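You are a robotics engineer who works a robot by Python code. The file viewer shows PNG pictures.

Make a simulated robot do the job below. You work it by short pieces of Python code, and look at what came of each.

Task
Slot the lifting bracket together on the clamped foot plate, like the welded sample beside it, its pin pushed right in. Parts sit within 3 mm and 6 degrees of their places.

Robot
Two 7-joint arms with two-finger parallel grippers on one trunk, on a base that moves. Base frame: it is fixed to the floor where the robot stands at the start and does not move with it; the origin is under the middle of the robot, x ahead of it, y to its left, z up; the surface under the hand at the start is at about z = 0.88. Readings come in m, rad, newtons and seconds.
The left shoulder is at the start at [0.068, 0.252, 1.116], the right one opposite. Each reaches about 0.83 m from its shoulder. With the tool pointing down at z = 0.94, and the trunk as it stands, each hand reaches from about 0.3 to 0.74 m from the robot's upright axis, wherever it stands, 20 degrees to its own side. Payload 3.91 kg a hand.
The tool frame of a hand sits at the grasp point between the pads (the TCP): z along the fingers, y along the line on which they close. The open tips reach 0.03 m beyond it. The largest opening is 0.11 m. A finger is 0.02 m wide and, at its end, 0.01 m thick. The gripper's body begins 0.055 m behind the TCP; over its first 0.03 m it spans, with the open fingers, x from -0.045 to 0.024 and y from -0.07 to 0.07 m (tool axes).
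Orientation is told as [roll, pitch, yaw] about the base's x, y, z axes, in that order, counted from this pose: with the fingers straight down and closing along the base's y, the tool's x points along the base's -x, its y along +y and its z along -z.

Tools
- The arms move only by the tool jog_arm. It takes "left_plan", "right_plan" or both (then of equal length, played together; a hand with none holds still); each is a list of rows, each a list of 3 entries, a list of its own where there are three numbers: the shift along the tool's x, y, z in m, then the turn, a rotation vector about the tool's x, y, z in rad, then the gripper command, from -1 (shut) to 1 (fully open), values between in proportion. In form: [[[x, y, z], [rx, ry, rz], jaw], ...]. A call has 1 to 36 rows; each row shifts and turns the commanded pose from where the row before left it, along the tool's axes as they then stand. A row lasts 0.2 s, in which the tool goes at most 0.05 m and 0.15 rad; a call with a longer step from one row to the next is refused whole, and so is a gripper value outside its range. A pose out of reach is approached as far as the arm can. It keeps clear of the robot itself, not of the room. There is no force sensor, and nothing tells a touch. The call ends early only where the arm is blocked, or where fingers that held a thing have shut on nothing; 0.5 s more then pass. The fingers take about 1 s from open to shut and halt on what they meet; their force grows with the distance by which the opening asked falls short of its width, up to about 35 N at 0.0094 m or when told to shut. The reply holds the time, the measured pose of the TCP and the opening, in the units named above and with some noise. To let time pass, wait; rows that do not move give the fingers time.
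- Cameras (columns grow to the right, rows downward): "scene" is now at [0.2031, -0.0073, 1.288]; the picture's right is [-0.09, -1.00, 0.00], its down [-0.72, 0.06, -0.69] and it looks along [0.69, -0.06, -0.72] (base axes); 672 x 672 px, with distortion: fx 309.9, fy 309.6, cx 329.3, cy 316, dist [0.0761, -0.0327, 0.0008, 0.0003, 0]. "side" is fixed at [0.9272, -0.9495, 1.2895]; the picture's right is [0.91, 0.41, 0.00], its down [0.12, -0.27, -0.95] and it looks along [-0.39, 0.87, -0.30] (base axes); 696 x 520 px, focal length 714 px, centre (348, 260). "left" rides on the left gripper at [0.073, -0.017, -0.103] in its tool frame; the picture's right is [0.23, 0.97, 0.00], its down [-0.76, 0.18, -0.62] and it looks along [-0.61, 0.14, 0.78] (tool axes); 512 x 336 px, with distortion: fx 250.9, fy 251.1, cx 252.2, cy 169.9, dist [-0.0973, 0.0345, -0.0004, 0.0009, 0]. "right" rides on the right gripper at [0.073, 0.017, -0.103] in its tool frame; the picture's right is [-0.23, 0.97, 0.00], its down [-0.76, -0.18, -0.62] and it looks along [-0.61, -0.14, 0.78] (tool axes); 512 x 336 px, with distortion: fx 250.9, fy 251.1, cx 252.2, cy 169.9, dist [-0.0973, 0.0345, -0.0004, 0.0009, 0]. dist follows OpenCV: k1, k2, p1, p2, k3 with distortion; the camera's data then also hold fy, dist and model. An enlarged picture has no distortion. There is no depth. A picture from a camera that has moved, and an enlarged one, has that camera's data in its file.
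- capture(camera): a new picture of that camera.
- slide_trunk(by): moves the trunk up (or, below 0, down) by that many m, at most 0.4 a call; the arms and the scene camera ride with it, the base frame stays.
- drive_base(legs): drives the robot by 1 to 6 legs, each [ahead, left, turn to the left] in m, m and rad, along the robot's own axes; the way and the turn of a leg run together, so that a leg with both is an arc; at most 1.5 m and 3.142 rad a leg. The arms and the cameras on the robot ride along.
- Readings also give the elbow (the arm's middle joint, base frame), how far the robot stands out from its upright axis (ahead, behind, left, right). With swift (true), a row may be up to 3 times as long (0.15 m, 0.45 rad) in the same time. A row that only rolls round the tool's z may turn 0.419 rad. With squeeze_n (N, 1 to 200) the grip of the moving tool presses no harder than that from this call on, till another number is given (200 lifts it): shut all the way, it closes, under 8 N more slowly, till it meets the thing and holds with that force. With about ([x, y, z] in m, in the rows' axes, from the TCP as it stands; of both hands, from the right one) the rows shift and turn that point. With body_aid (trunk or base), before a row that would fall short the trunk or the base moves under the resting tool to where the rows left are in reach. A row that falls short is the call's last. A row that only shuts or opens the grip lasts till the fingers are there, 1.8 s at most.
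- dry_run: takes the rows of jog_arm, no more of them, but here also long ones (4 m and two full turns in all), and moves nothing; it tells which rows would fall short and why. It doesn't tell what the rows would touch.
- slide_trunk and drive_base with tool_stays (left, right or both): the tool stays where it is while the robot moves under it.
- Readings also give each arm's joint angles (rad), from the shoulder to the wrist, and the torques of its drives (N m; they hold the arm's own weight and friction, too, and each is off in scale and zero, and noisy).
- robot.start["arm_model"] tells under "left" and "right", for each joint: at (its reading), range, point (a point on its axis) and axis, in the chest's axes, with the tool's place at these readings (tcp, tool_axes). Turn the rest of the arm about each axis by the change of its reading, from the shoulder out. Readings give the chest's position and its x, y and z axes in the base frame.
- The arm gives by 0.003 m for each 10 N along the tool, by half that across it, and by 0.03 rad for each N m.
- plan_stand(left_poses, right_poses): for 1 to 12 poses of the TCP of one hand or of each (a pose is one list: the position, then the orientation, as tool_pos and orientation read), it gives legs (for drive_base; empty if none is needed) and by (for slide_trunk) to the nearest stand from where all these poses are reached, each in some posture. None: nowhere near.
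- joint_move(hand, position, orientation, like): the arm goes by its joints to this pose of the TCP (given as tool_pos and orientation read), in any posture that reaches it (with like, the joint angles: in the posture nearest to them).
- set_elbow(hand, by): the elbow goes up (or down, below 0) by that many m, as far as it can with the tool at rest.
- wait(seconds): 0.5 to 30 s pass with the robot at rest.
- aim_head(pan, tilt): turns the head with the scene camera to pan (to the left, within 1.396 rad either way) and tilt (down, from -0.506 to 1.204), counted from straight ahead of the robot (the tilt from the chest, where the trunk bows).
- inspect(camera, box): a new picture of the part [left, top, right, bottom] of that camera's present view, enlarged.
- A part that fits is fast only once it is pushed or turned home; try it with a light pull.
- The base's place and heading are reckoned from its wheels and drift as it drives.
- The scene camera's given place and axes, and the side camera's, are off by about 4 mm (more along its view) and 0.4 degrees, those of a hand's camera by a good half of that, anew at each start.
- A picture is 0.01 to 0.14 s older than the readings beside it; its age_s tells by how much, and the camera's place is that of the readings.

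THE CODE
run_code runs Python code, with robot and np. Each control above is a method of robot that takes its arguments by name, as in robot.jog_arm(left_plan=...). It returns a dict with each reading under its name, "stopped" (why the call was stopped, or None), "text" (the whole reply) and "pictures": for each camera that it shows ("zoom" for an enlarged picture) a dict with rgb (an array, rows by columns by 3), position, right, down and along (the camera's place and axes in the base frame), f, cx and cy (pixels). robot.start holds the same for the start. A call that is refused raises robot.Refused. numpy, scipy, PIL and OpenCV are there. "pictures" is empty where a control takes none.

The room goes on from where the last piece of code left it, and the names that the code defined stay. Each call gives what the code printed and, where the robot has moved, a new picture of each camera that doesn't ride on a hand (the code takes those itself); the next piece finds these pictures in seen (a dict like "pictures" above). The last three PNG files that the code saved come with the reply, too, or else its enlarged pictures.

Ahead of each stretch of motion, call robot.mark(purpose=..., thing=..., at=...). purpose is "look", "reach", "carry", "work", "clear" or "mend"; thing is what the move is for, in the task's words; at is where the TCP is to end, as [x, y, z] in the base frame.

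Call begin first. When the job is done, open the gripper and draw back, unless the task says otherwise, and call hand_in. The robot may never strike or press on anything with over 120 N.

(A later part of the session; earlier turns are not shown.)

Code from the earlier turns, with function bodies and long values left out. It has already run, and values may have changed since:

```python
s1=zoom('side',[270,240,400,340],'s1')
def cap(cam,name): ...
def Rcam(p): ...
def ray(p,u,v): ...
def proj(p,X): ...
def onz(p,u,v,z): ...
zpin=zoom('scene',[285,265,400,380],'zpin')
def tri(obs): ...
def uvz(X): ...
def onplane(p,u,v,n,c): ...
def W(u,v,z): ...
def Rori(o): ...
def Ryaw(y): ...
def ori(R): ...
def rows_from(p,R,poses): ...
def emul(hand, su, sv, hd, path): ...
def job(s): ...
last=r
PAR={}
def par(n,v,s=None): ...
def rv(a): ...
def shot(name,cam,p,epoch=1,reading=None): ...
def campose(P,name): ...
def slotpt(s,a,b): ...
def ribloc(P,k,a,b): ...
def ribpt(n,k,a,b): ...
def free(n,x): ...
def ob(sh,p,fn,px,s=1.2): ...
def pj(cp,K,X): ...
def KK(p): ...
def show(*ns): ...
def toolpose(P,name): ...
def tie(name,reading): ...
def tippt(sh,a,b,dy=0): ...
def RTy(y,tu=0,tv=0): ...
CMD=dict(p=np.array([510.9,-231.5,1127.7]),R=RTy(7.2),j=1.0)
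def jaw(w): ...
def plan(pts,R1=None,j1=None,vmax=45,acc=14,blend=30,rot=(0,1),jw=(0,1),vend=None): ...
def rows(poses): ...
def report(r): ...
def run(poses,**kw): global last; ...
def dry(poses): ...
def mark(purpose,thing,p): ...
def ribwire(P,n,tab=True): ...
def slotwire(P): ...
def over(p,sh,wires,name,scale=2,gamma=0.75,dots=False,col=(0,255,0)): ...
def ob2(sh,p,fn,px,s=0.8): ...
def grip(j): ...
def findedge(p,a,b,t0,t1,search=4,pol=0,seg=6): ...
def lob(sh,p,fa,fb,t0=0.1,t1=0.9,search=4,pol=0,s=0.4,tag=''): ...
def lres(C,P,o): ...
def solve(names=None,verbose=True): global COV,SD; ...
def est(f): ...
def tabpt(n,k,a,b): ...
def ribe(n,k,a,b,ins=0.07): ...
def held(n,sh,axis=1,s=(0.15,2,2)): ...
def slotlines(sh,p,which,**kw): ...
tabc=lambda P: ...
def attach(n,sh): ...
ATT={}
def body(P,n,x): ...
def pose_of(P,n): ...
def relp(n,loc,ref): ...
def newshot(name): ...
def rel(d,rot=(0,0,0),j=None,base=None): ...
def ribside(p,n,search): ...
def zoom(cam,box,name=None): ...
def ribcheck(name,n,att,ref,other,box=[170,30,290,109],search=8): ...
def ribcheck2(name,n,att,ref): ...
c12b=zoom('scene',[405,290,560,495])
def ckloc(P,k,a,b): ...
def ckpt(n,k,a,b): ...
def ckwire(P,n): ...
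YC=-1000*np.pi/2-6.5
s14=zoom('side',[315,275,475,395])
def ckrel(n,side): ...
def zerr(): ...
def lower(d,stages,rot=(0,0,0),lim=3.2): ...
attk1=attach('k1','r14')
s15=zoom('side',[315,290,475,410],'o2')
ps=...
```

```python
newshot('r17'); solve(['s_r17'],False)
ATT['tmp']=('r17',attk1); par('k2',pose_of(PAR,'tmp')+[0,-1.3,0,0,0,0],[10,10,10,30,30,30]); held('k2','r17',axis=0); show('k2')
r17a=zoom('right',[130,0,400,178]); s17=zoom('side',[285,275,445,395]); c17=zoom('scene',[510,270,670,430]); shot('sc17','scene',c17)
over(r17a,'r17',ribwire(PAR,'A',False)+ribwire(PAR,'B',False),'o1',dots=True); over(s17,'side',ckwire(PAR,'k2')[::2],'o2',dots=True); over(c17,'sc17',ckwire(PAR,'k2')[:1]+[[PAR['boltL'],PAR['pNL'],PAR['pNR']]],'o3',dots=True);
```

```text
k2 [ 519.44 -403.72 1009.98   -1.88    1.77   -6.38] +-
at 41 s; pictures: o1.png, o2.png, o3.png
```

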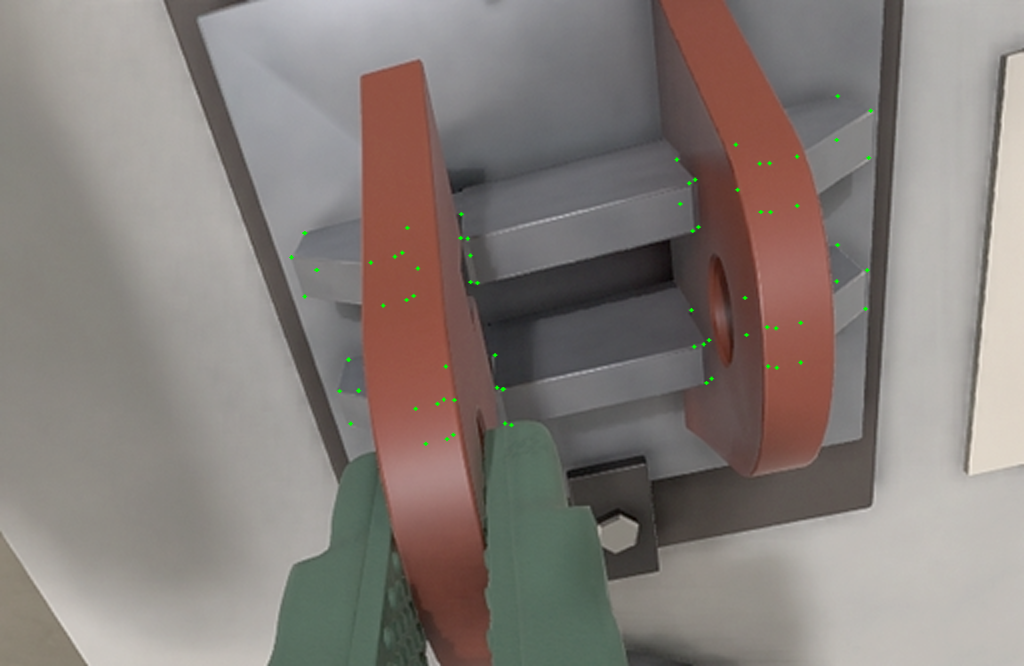

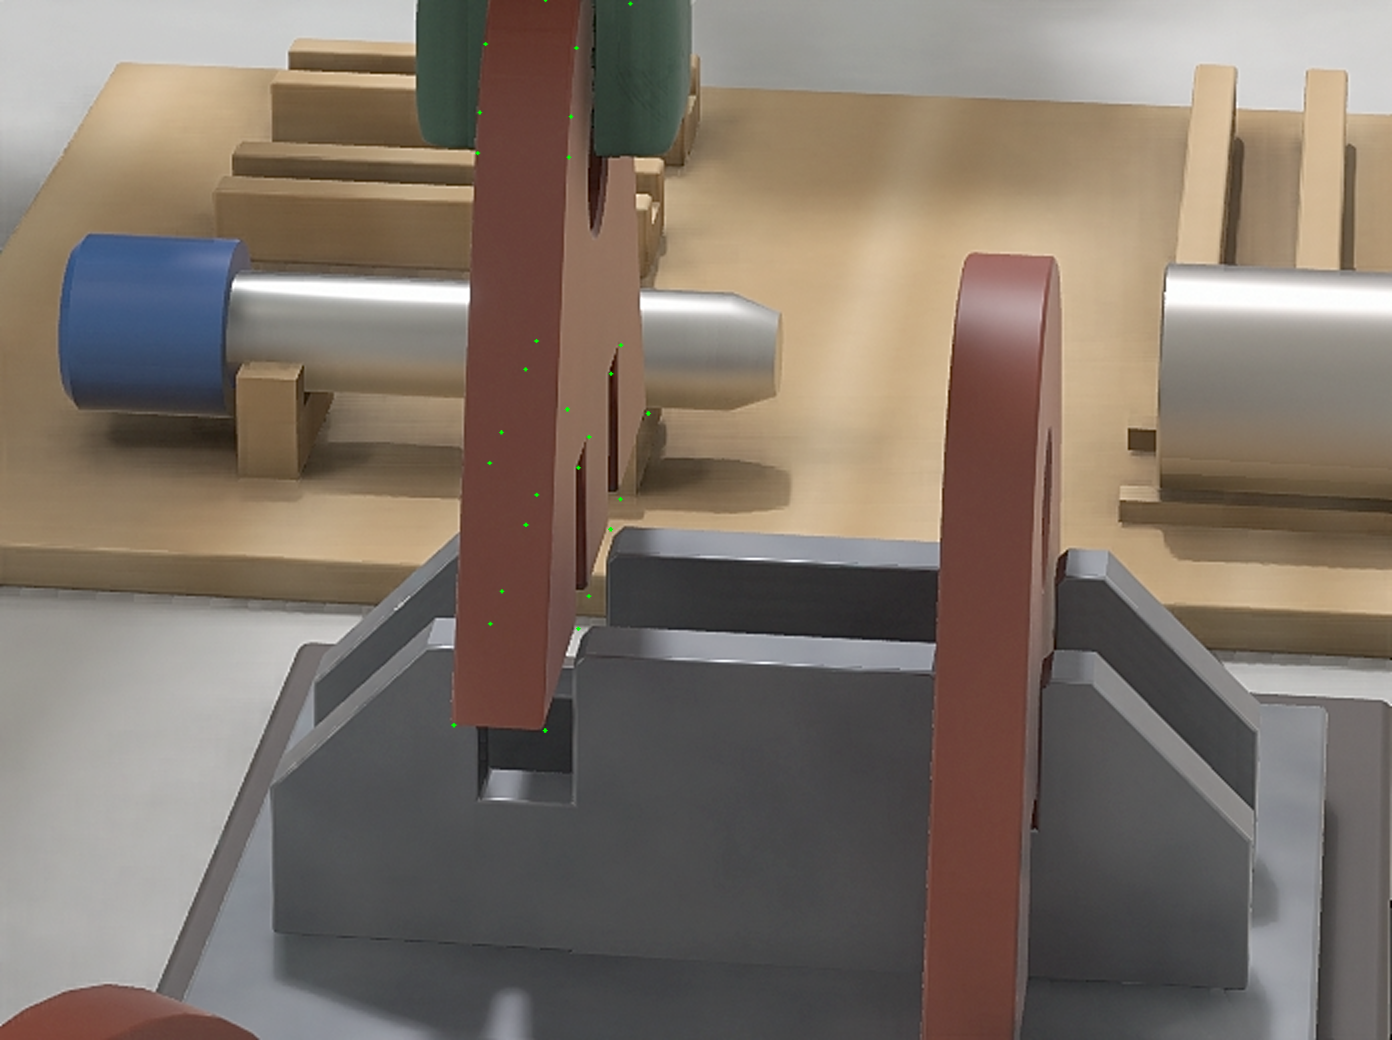

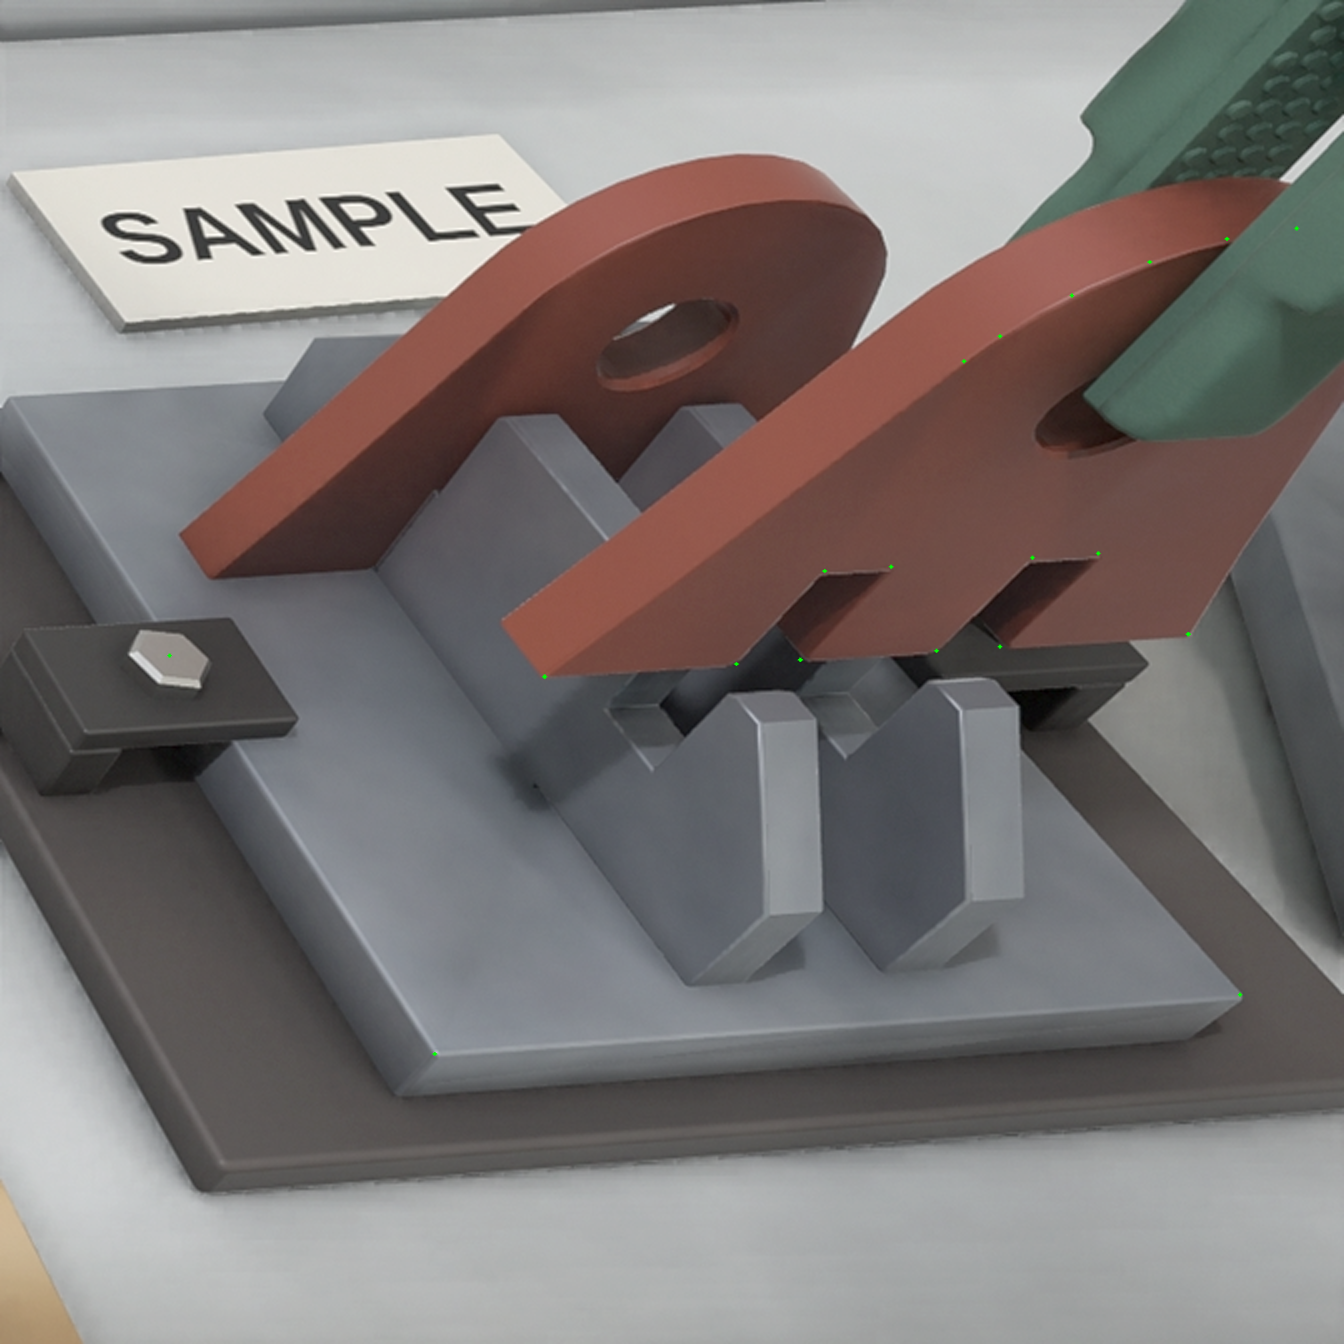

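```python
for k,a,b,px in [('bo',-1,1,(545,678)),('bo',1,1,(501,622)),('bo',-1,-1,(1189,635)),('nto',-1,1,(825,574)),('nti',-1,1,(891,570)),('nti',-1,-1,(1032,561)),('nto',-1,-1,(1098,557))]: ob2('sc17',c17,ckpt('k2',k,a,b),px,0.8)
for n,px in [('boltL',(170,657)),('pNL',(437,1054)),('pNR',(1242,996)),('pFL',(7,398))]: ob2('sc17',c17,free(n,0),px,0.8)
for k,a,b,px in [('bo',-1,-1,(452,725)),('bo',1,-1,(543,729))]: ob2('side',s17,ckpt('k2',k,a,b),px,0.7)
for k,a,b,px in [('bo',-1,1,(360,77)),('bo',1,1,(421,59))]: ob2('r17',r17a,ckpt('k2',k,a,b),px,0.7)
ob2('r17',r17a,free('pFR',0),(862,439),0.8); ob2('r17',r17a,free('pNL',0),(197,19),0.8); ob2('r17',r17a,free('boltR',0),(618,534),0.8)
par('KF',[580.2,-403.9,962.2,0,0,-6],[1,1,1,3,5,15])
for k,a,b,px in [('bo',-1,1,(213,580)),('bo',1,1,(179,535)),('c',-1,0,(668,345))]: ob2('sc17',c17,ckpt('KF',k,a,b),px,0.8)
ob('side',s15,ckpt('KF','bo',-1,-1),(331,476),0.8); ob('side',s15,ckpt('KF','bo',1,-1),(377,479),0.8); ob2('r17',r17a,ckpt('KF','c',-1,0),(721,308),1); ob2('r17',r17a,ckpt('KF','bo',-1,-1),(685,428),1)
solve(['k2','s_r17','s_sc17','KF']); show('k2','KF'); e=est(ckrel('k2',-1)); print(e)
attk2=attach('k2','r17'); d=e[0]
if abs(d[0])<2 and abs(d[1])<2 and 3<d[2]<6:
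    tot=d[2]+43.6+1.8
    ok=lower((-0.7*d[0],-0.7*d[1]),[(3.5,12),(21,28,34),(42,47,tot)])
    newshot('r18'); solve(['s_r18'],False); ATT['k2b']=('r18',attk2); print(ckrel('k2b',-1)(PAR))
    s18=zoom('side',[300,290,470,417],'o2'); c18=zoom('scene',[505,265,665,425],'o3')
```

```text
rms 0.65 []
lines 0.79 [('side', 'slot11', 1.9), ('side', 'slot11', 1.7)]
k2 [ 519.2  -403.3  1009.92   -0.31    2.51   -6.8 ] +- [0.14 0.16 0.14 2.73 1.7  1.39]
KF [ 579.42 -403.05  962.71   -1.58   -3.46    0.49] +- [0.21 0.18 0.15 2.73 3.39 3.07]
(array([  0.55,   0.27,   4.18,  -0.31,   2.51,  -0.45, -21.37]), array([0.11, 0.18, 0.14, 2.73, 1.7 , 1.39, 1.39]))
t 41.6 stopped None tcp [ 517.8 -404.7 1033.1] err [-1.7 -2.7  1.1] rot err [ 1.   1.  -6.2] width 0.0118
  q [2.32, 1.3, -1.539, 1.899, 1.73, -1.808, 2.203] tq [12.64, -2.58, 9.44, -2.33, 0.02, 0.04, 0.28] chest [0.1163, 0.0443, 1.1262] base [0.0698, 0.0283, 0.293]
t 42.6 stopped None tcp [ 518.7 -404.1 1010.4] err [-0.8 -2.1  0.4] rot err [-1.   1.  -6.2] width 0.0118
  q [2.274, 1.312, -1.553, 1.916, 1.698, -1.758, 2.201] tq [12.81, -1.41, 9.36, -1.5, 0.03, 0.08, 0.34] chest [0.1164, 0.0443, 1.1262] base [0.0698, 0.0283, 0.293]
t 43.4 stopped None tcp [ 517.6 -404.   995.4] err [-1.9 -2.   1. ] rot err [-1.   1.  -6.2] width 0.0118
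  q [2.244, 1.319, -1.562, 1.929, 1.679, -1.726, 2.203] tq [12.01, -2.05, 8.72, -1.65, 0.33, 0.25, 0.29] chest [0.1175, 0.0433, 1.1264] base [0.0698, 0.0283, 0.293]
[ -1.1116  -0.01   -43.8849  -1.2621   2.6365  -0.7759 -21.6958]
at 43 s; pictures: scene, side, o2.png, o3.png
```

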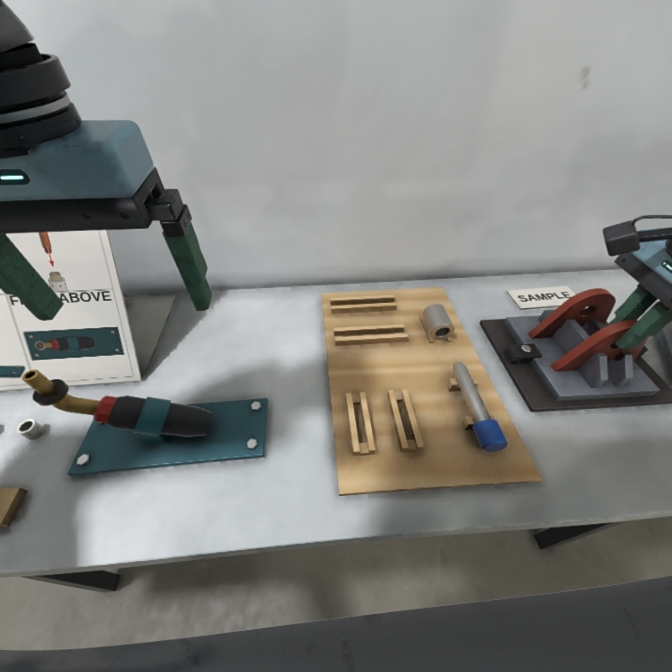

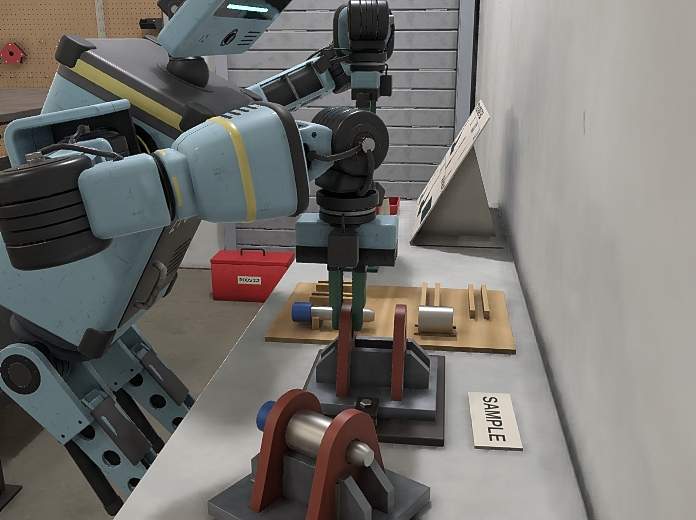

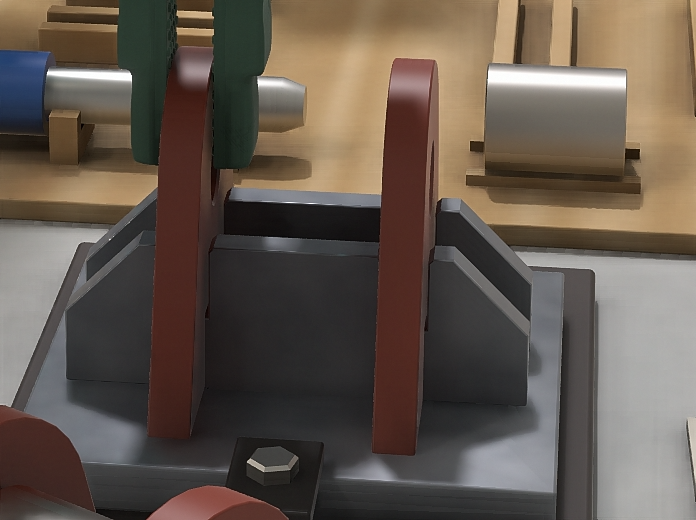

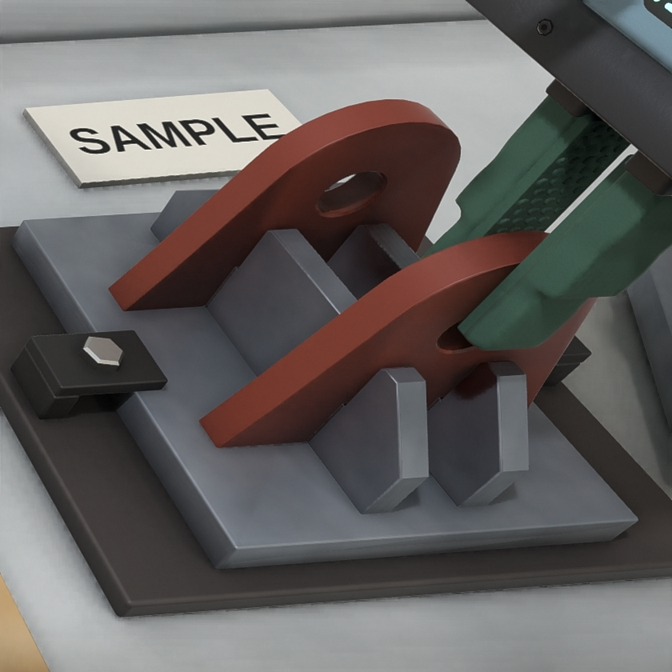

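```python
def sil(n,sh,x,r,side):
    def f(P):
        a=body(P,n,[x(P),0,0]); ax=body(P,n,[1,0,0])-body(P,n,[0,0,0]); o,_=campose(P,sh)
        d=o-a; d=d-ax*(d@ax); D=np.linalg.norm(d); d/=D; e=np.cross(ax,d); c=r(P)/D
        return a+r(P)*(c*d+side*np.sqrt(1-c*c)*e)
    return f
def circ(n,x,r,ang): return lambda P: body(P,n,[x(P),r(P)*np.sin(ang),r(P)*np.cos(ang)])
def ring(P,n,x,r,k=25): return [body(P,n,[x,r*np.sin(a),r*np.cos(a)]) for a in np.linspace(0,2*np.pi,k)]
def spwire(P,n): L,R,ri=P['sp']; return [ring(P,n,a*L/2,r) for a in (-1,1) for r in (R,ri)]
def pinwire(P,n): hl,hr,sl,sr,tl,tr=P['pin']; return [ring(P,n,x,r) for x,r in [(-hl,hr-2),(-hl+2,hr),(0,hr),(0,sr),(sl-tl,sr),(sl,tr)]]
par('sp',[48,19.5,12.5],2); par('S',[620.5,-212.5,905.5,0,0,-6],[5,5,5,0.1,3,8])
par('pin',[28,16,93,10.3,8,7],2); par('PN',[439,-212,906,0,0,-6],[5,5,5,0.1,10,10])
ob2('sc12',c12b,lambda P: body(P,'S',[-P['sp'][0]/2,0,0]),(428,282),1); ob('sc0',zpin,lambda P: body(P,'S',[-P['sp'][0]/2,0,0]),(207,166),1.2)
ob2('sc12',c12b,lambda P: body(P,'PN',[-P['pin'][0],0,0]),(758,1027),1); ob('sc0',zpin,lambda P: body(P,'PN',[-P['pin'][0],0,0]),(461,618),1.2)
ob2('side',s14,lambda P: body(P,'PN',[P['pin'][2],0,0]),(518,354),1)
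ob2('side',s14,sil('S','side',lambda P:-P['sp'][0]/2,lambda P:P['sp'][1],-1),(906,263),1.5); ob2('side',s14,sil('S','side',lambda P:P['sp'][0]/2,lambda P:P['sp'][1],-1),(1200,276),1.5)
NM=['sp','S','pin','PN']; solve(NM); show(*NM)
Lh=lambda a:(lambda P:a*P['sp'][0]/2); Rs=lambda P:P['sp'][1]; cst=lambda c:(lambda P:c); Rp=lambda P:P['pin'][3]; Rh=lambda P:P['pin'][1]
for sh,p,sides in [('sc12',c12b,(1,)),('sc0',zpin,(1,-1)),('side',s14,(-1,))]:
    for sd in sides: lob(sh,p,sil('S',sh,Lh(-1),Rs,sd),sil('S',sh,Lh(1),Rs,sd),search=4,s=0.7,tag='ssil%d'%sd)
for a in (1,-1): lob('side',s14,circ('S',Lh(a),Rs,-0.6),circ('S',Lh(a),Rs,-1.6),search=4,s=0.5,tag='send')
for sh,p,sides in [('sc12',c12b,(1,-1)),('sc0',zpin,(1,-1)),('side',s1,(1,-1))]:
    for sd in sides:
        lob(sh,p,sil('PN',sh,cst(18),Rp,sd),sil('PN',sh,cst(55),Rp,sd),search=5,s=0.7,tag='psil%d'%sd)
        lob(sh,p,sil('PN',sh,cst(-24),Rh,sd),sil('PN',sh,cst(-2),Rh,sd),search=5,s=0.7,tag='hsil%d'%sd)
lob('side',s1,circ('PN',cst(0),Rh,-0.9),circ('PN',cst(0),Rh,-1.4),search=6,s=0.5,tag='hend')
solve(NM); show(*NM)
over(c12b,'sc12',spwire(PAR,'S')+pinwire(PAR,'PN'),'o1'); over(s14,'side',spwire(PAR,'S')+pinwire(PAR,'PN'),'o2',scale=1); over(s1,'side',pinwire(PAR,'PN'),'o3',scale=1);
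```

```text
rms 0.64 []
lines 0.79 [('side', 'slot11', 1.9), ('side', 'slot11', 1.7)]
sp [48.24 18.19 12.5 ] +- [0.64 0.71 2.  ]
S [ 619.94 -214.68  906.98    0.      0.02   -5.87] +- [0.34 0.41 0.6  0.1  2.95 7.85]
pin [27.09 16.   92.21 10.3   8.    7.  ] +- [1.39 2.   1.39 2.   2.   2.  ]
PN [ 439.76 -213.96  907.12   -0.     -0.21   -5.89] +- [1.39 0.47 0.71 0.1  8.31 9.72]
rms 0.66 [('sc0', [207.0, 166.0], [1.8, 3.4])]
lines 0.87 [('side', 'slot11', 1.9), ('side', 'slot11', 1.7), ('side', 'psil-1', 1.9), ('side', 'hsil-1', -2.2)]
sp [48.35 18.92 12.5 ] +- [0.15 0.11 2.  ]
S [ 620.05 -215.29  905.7     0.     -0.     -8.84] +- [0.09 0.11 0.17 0.1  2.67 4.06]
pin [28.58 15.16 90.89  9.83  8.    7.  ] +- [0.26 0.06 0.34 0.06 2.   2.  ]
PN [ 441.11 -213.86  907.2    -0.      7.11  -10.18] +- [0.1  0.06 0.07 0.1  2.05 1.91]
at 43 s; pictures: o1.png, o2.png, o3.png
```

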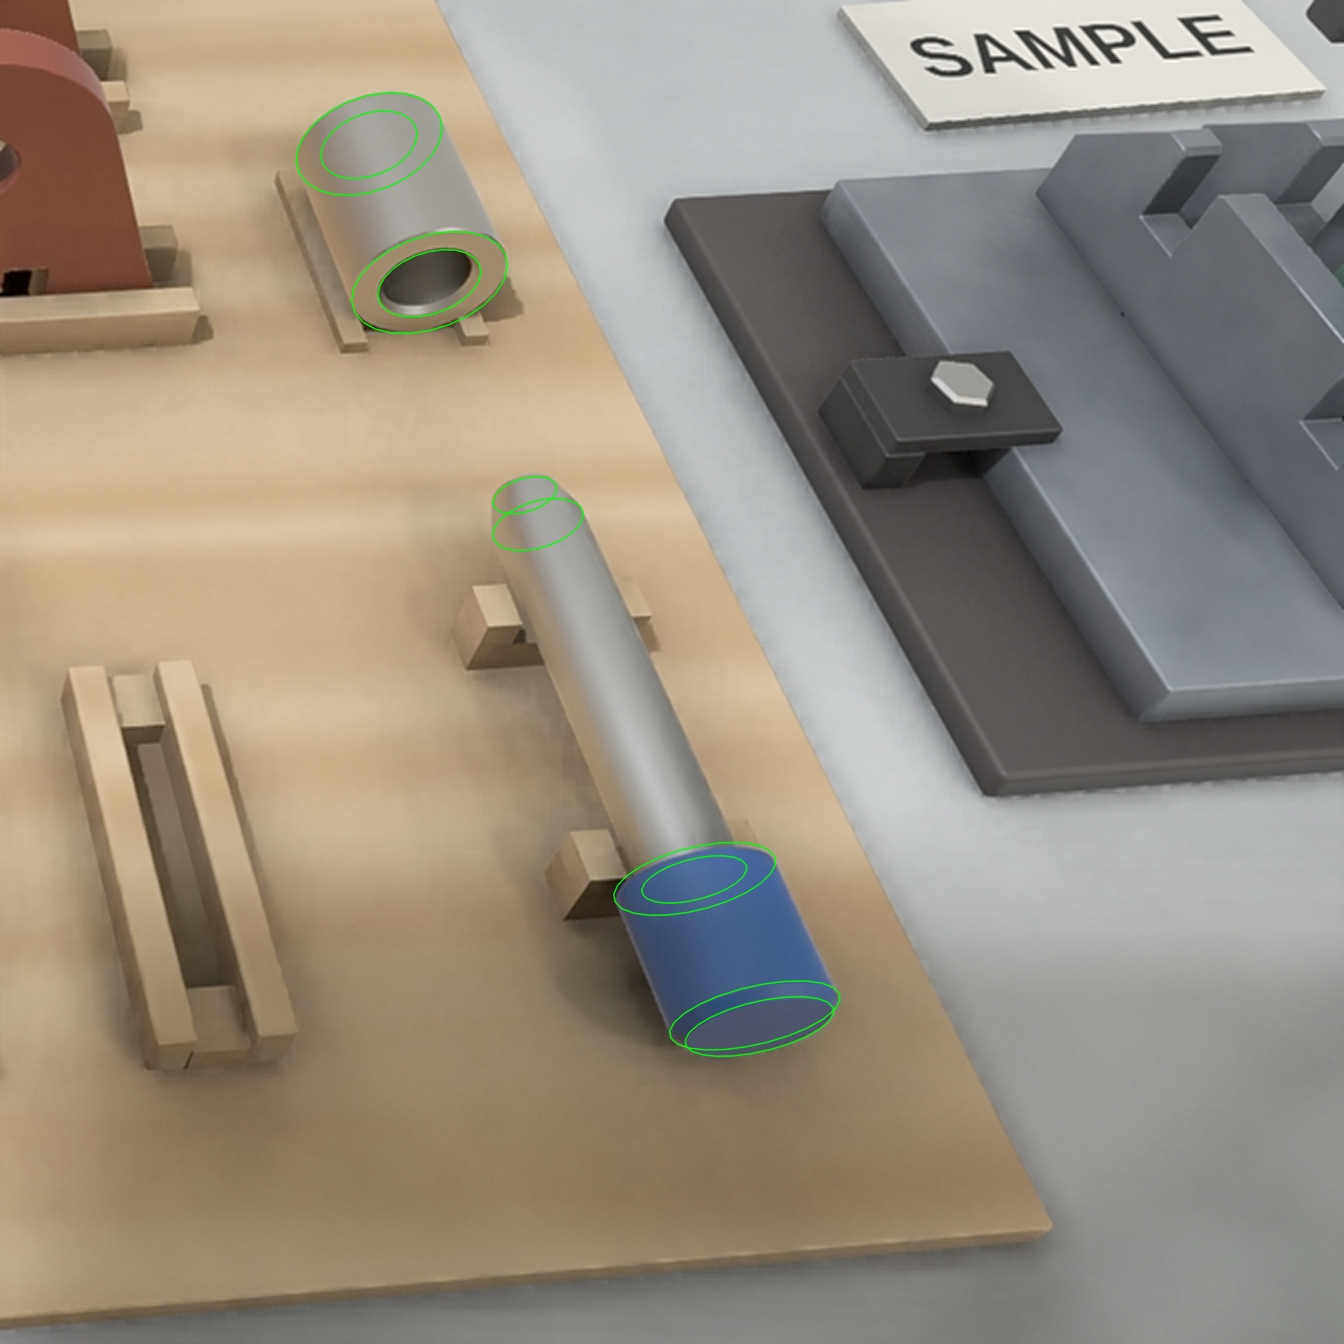

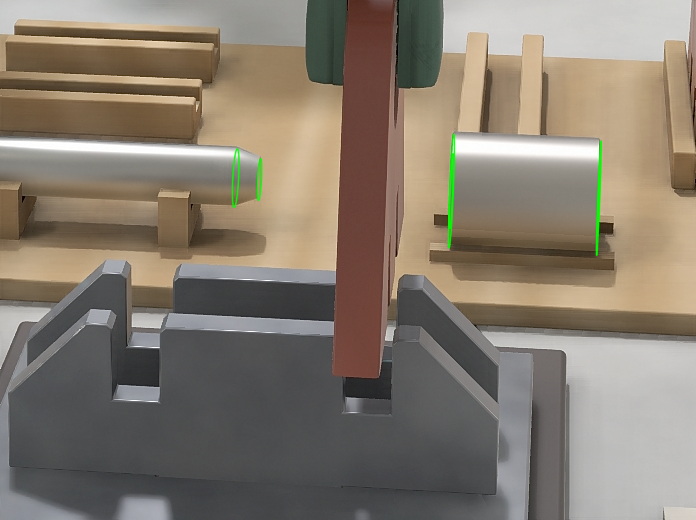

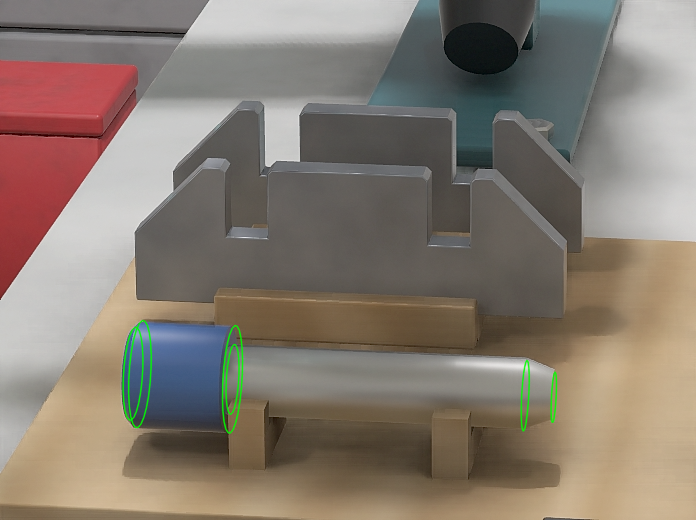

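```python
mark('clear','second cheek of the lifting bracket',CMD['p']+[0,0,2])
r=run([rel((0,0,-0.3),j=jaw(26)),rel((0,0,2),j=jaw(36))])
ps=plan([(CMD['p'][0],CMD['p'][1],1058),(620.6,-215,1005),(620.6,-215,925)],RTy(-7),jaw(64),blend=[(28,50),(50,38)],rot=(0.17,0.8),jw=(0.2,0.6),vend=10)
ps.append((ps[-1][0],ps[-1][1],-1))
if dry(ps):
    mark('reach','spacer tube of the lifting bracket',(620,-215,925)); r=run(ps)
    r19=newshot('r19'); solve(['s_r19'],False)
    r19a=zoom('right',[130,30,400,208]); s19=zoom('side',[320,280,480,400])
    over(r19a,'r19',spwire(PAR,'S'),'o1'); over(s19,'side',spwire(PAR,'S')[::2]+ckwire(PAR,'KF')[::2]+ckwire(PAR,'k2b')[::2],'o2',dots=True)
```

```text
t 44.5 stopped None tcp [ 517.3 -403.2  997.4] err [-2.2 -1.2  1. ] rot err [ 2.   1.  -4.2] width 0.0359
  q [2.243, 1.321, -1.557, 1.93, 1.681, -1.728, 2.204] tq [11.1, -0.88, 7.57, -1.86, 0.03, 0.08, 0.31] chest [0.1175, 0.0436, 1.1263] base [0.0698, 0.0283, 0.293]
22 rows: every row is in reach
t 49.7 stopped None tcp [ 618.1 -215.6  926.1] err [-2.5 -0.6  1.1] rot err [-1.   0.  -2.5] width 0.0371
  q [2.072, 0.742, -1.574, 1.662, 1.574, -1.569, 0.935] tq [16.8, 1.98, 7.51, -1.46, -0.18, -0.16, 0.3] chest [0.1174, 0.0438, 1.126] base [0.0698, 0.0283, 0.293]
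at 50 s; pictures: scene, side, o1.png, o2.png
```

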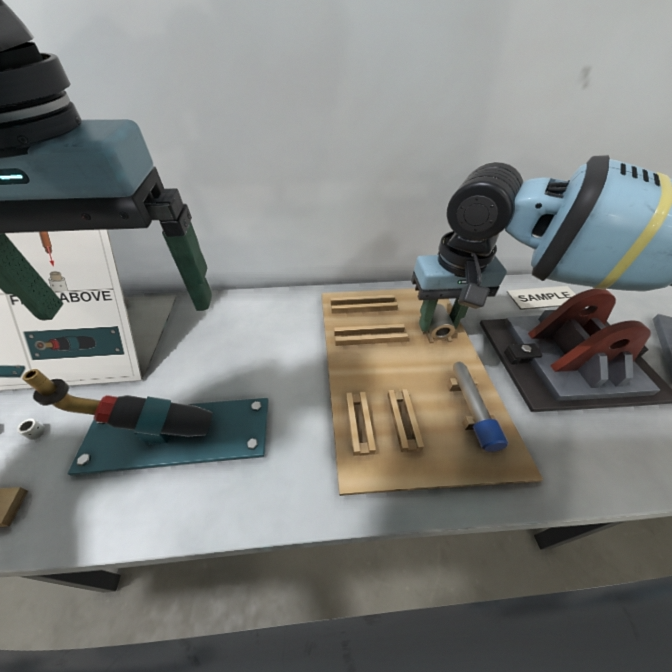

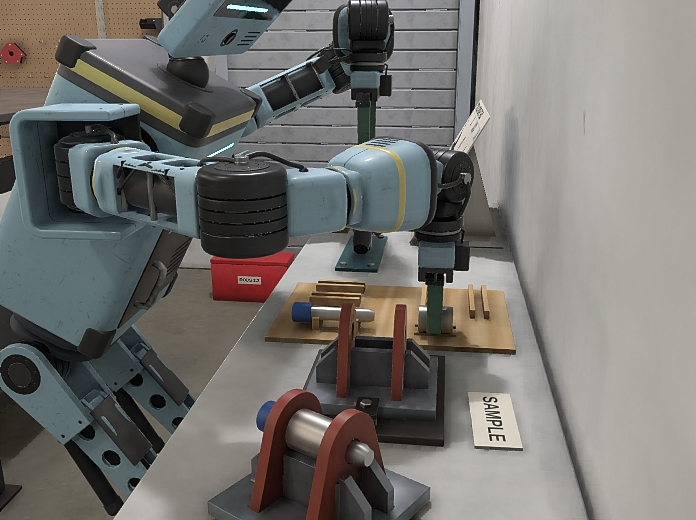

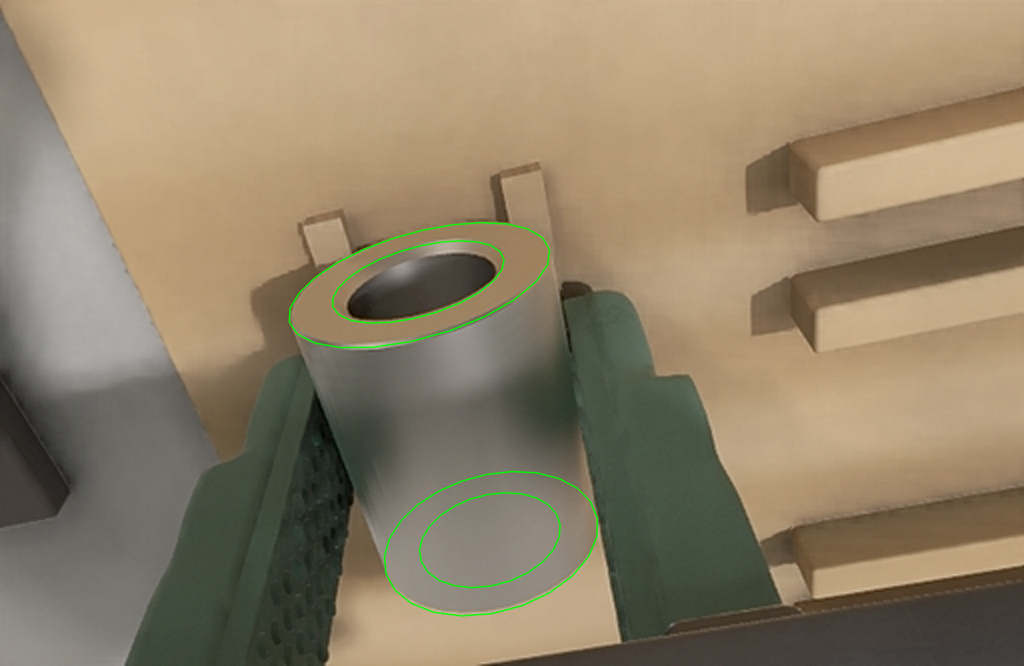

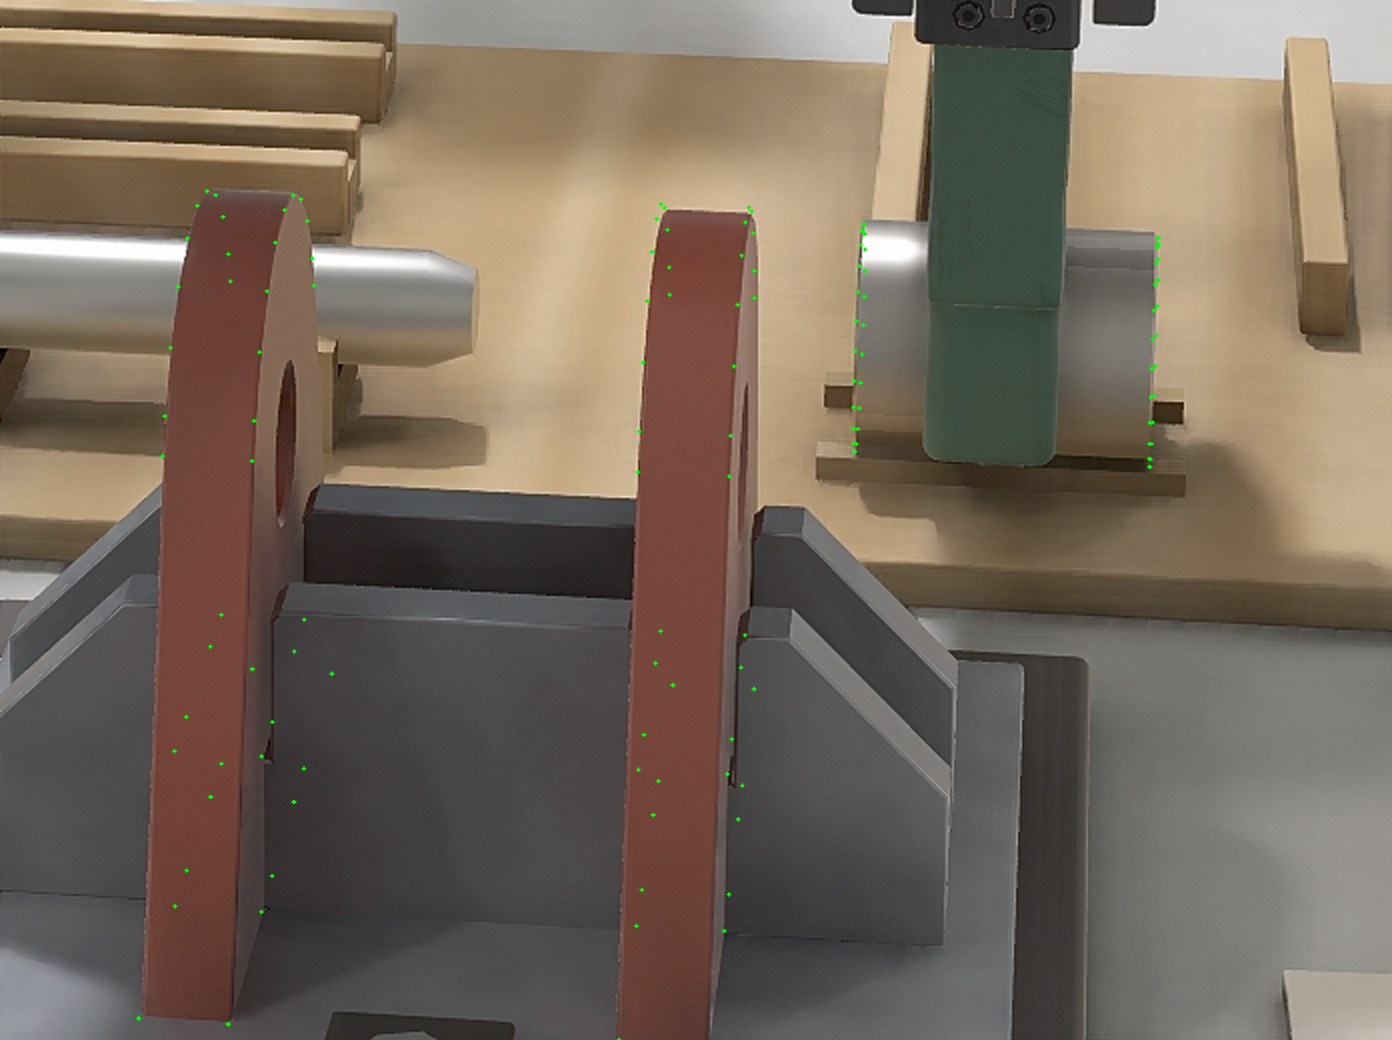

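```python
attS=attach('S','r19')
ps=plan([(620.6,-215,1005),(547.6,-402.2,1058),(547.6,-402.2,1038)],RTy(-3),blend=[(55,60),(40,14)],vend=10)
if dry(ps):
    mark('carry','spacer tube of the lifting bracket',(546.7,-403.5,981)); r=run(ps)
```

```text
10 rows: every row is in reach
t 52.2 stopped None tcp [ 546.  -403.6 1038.6] err [-1.6 -1.4  0.6] rot err [ 1.  -2.   1.5] width 0.0371
  q [2.251, 1.223, -1.452, 1.789, 1.698, -1.836, 0.597] tq [13.24, -1.06, 8.22, -2.04, -0.01, 0.12, 0.28] chest [0.1172, 0.0431, 1.1231] base [0.0698, 0.0283, 0.293]
at 52 s; pictures: scene, side
```

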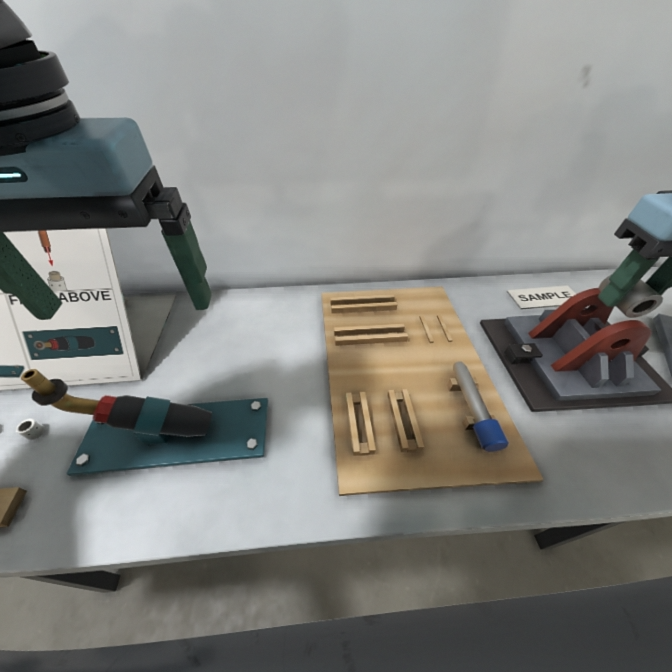

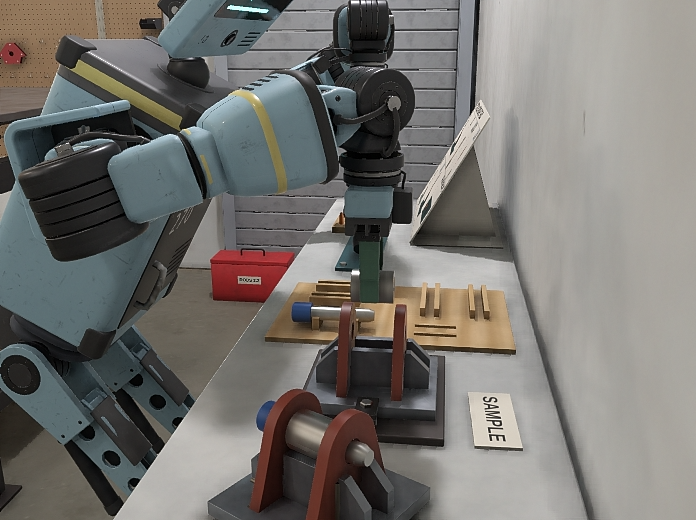

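```python
newshot('r20'); solve(['s_r20'],False)
ATT['tmp']=('r20',attS); par('S2',pose_of(PAR,'tmp'),[1.5,0.7,0.8,0.1,10,3]); par('KN',pose_of(PAR,'k2b')+[0.4,0,0,0,0,0],[1,0.5,0.5,3,8,15])
r20a=zoom('right',[130,10,400,188]); s20=zoom('side',[315,255,435,345])
over(r20a,'r20',spwire(PAR,'S2')[::2]+ckwire(PAR,'KF')[::2]+ckwire(PAR,'KN')[::2],'o1',dots=True); over(s20,'side',spwire(PAR,'S2')[::2]+ckwire(PAR,'KF')[::2]+ckwire(PAR,'KN')[::2],'o2',dots=True); show('S2','KN','KF')
```

```text
S2 [ 547.68 -403.32 1018.27    2.11   -1.13   -0.01] +- 
KN [ 517.95 -403.52  961.86   -1.26    2.64   -7.12] +- 
KF [ 579.42 -403.05  962.71   -1.58   -3.46    0.49] +-
at 52 s; pictures: o1.png, o2.png
```

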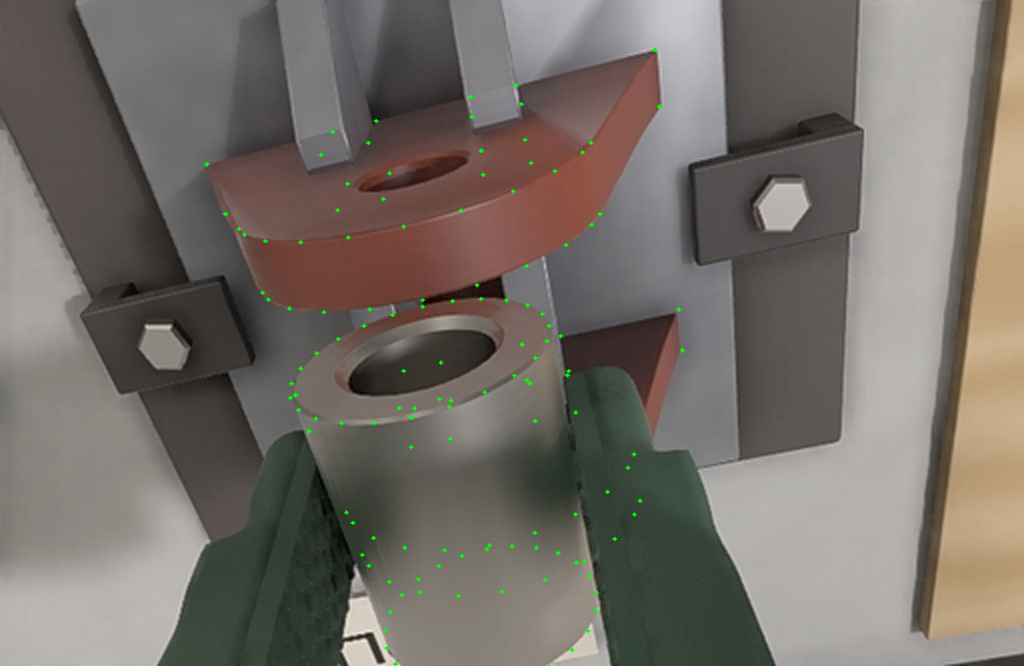

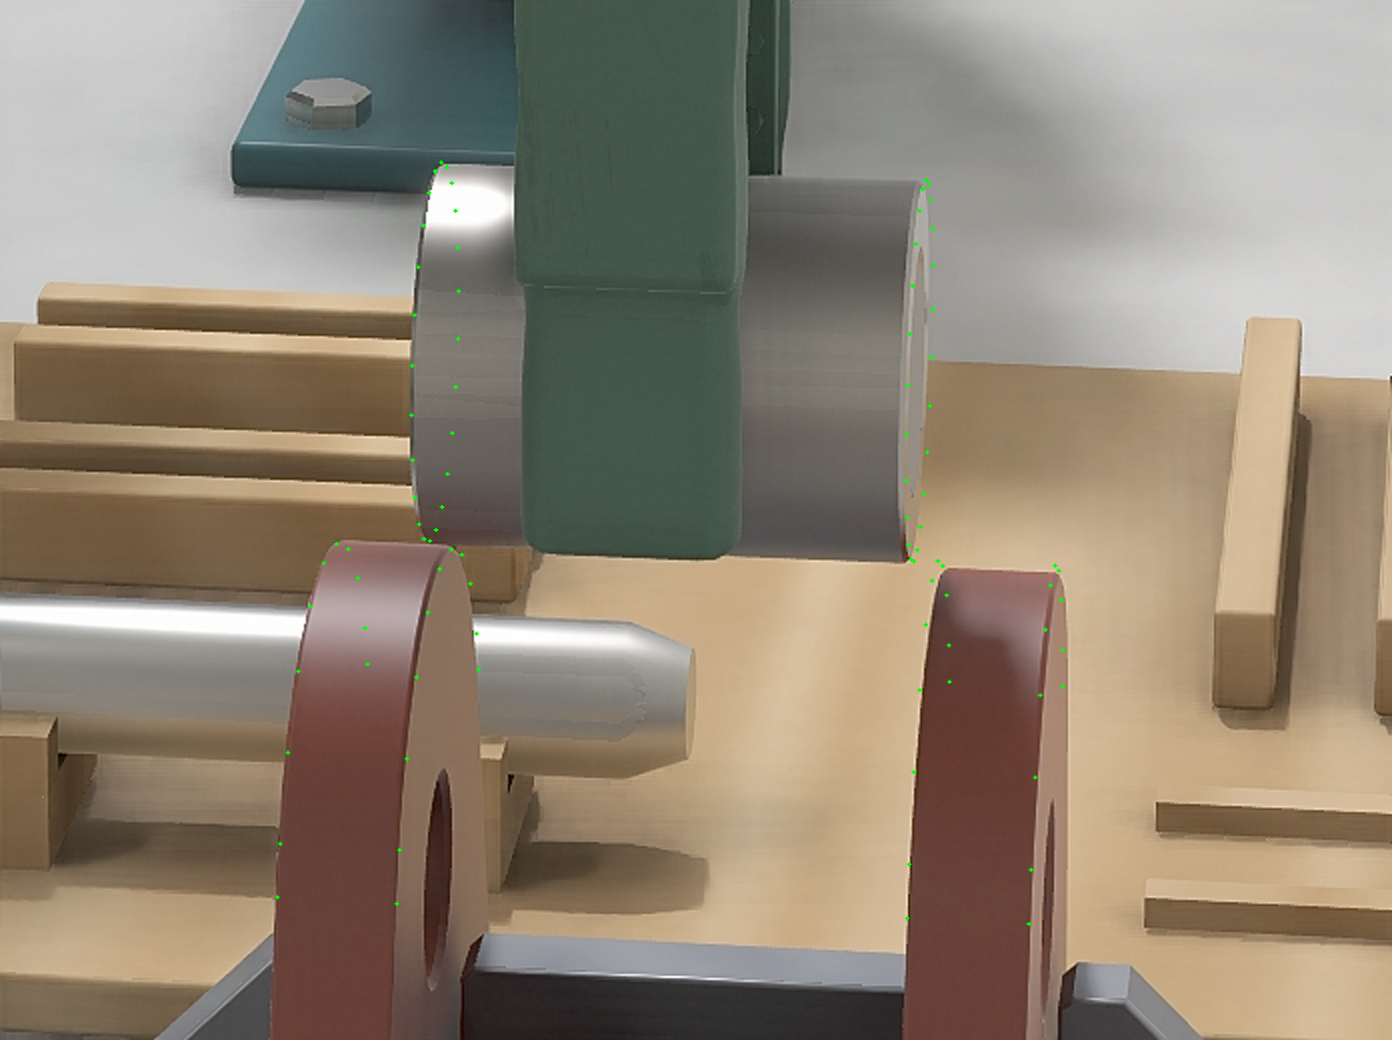

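```python
ok=lower((1.1,0),[(2.2,10),(22,36,48,55,58.3)],rot=(0,1,-2))
newshot('r21'); solve(['s_r21'],False); ATT['S3']=('r21',attS); print(pose_of(PAR,'S3'))
s21=zoom('side',[315,285,435,375],'o2'); r21a=zoom('right',[130,10,400,188],'o1'); c21=zoom('scene',[530,270,660,400],'o3')
```

```text
t 53.0 stopped None tcp [ 547.  -401.6 1026.8] err [-1.7  0.6 -1.2] rot err [ 3.  -1.   3.5] width 0.0371
  q [2.253, 1.229, -1.494, 1.798, 1.691, -1.799, 0.595] tq [13.27, -0.9, 8.73, -1.32, -0.08, 0.12, 0.34] chest [0.1166, 0.0435, 1.1258] base [0.0698, 0.0283, 0.293]
t 54.2 stopped None tcp [ 546.1 -403.6  982.7] err [-2.6 -1.4  3. ] rot err [ 1.  -3.   3.5] width 0.0371
  q [2.162, 1.253, -1.515, 1.833, 1.639, -1.702, 0.593] tq [12.39, 0.3, 8.26, -0.98, 0.0, 0.18, 0.27] chest [0.1166, 0.0436, 1.1258] base [0.0698, 0.0283, 0.293]
[ 547.8124 -403.8613  962.0315    1.4372   -1.3289    0.2518]
at 54 s; pictures: scene, side, o2.png, o1.png, o3.png
```

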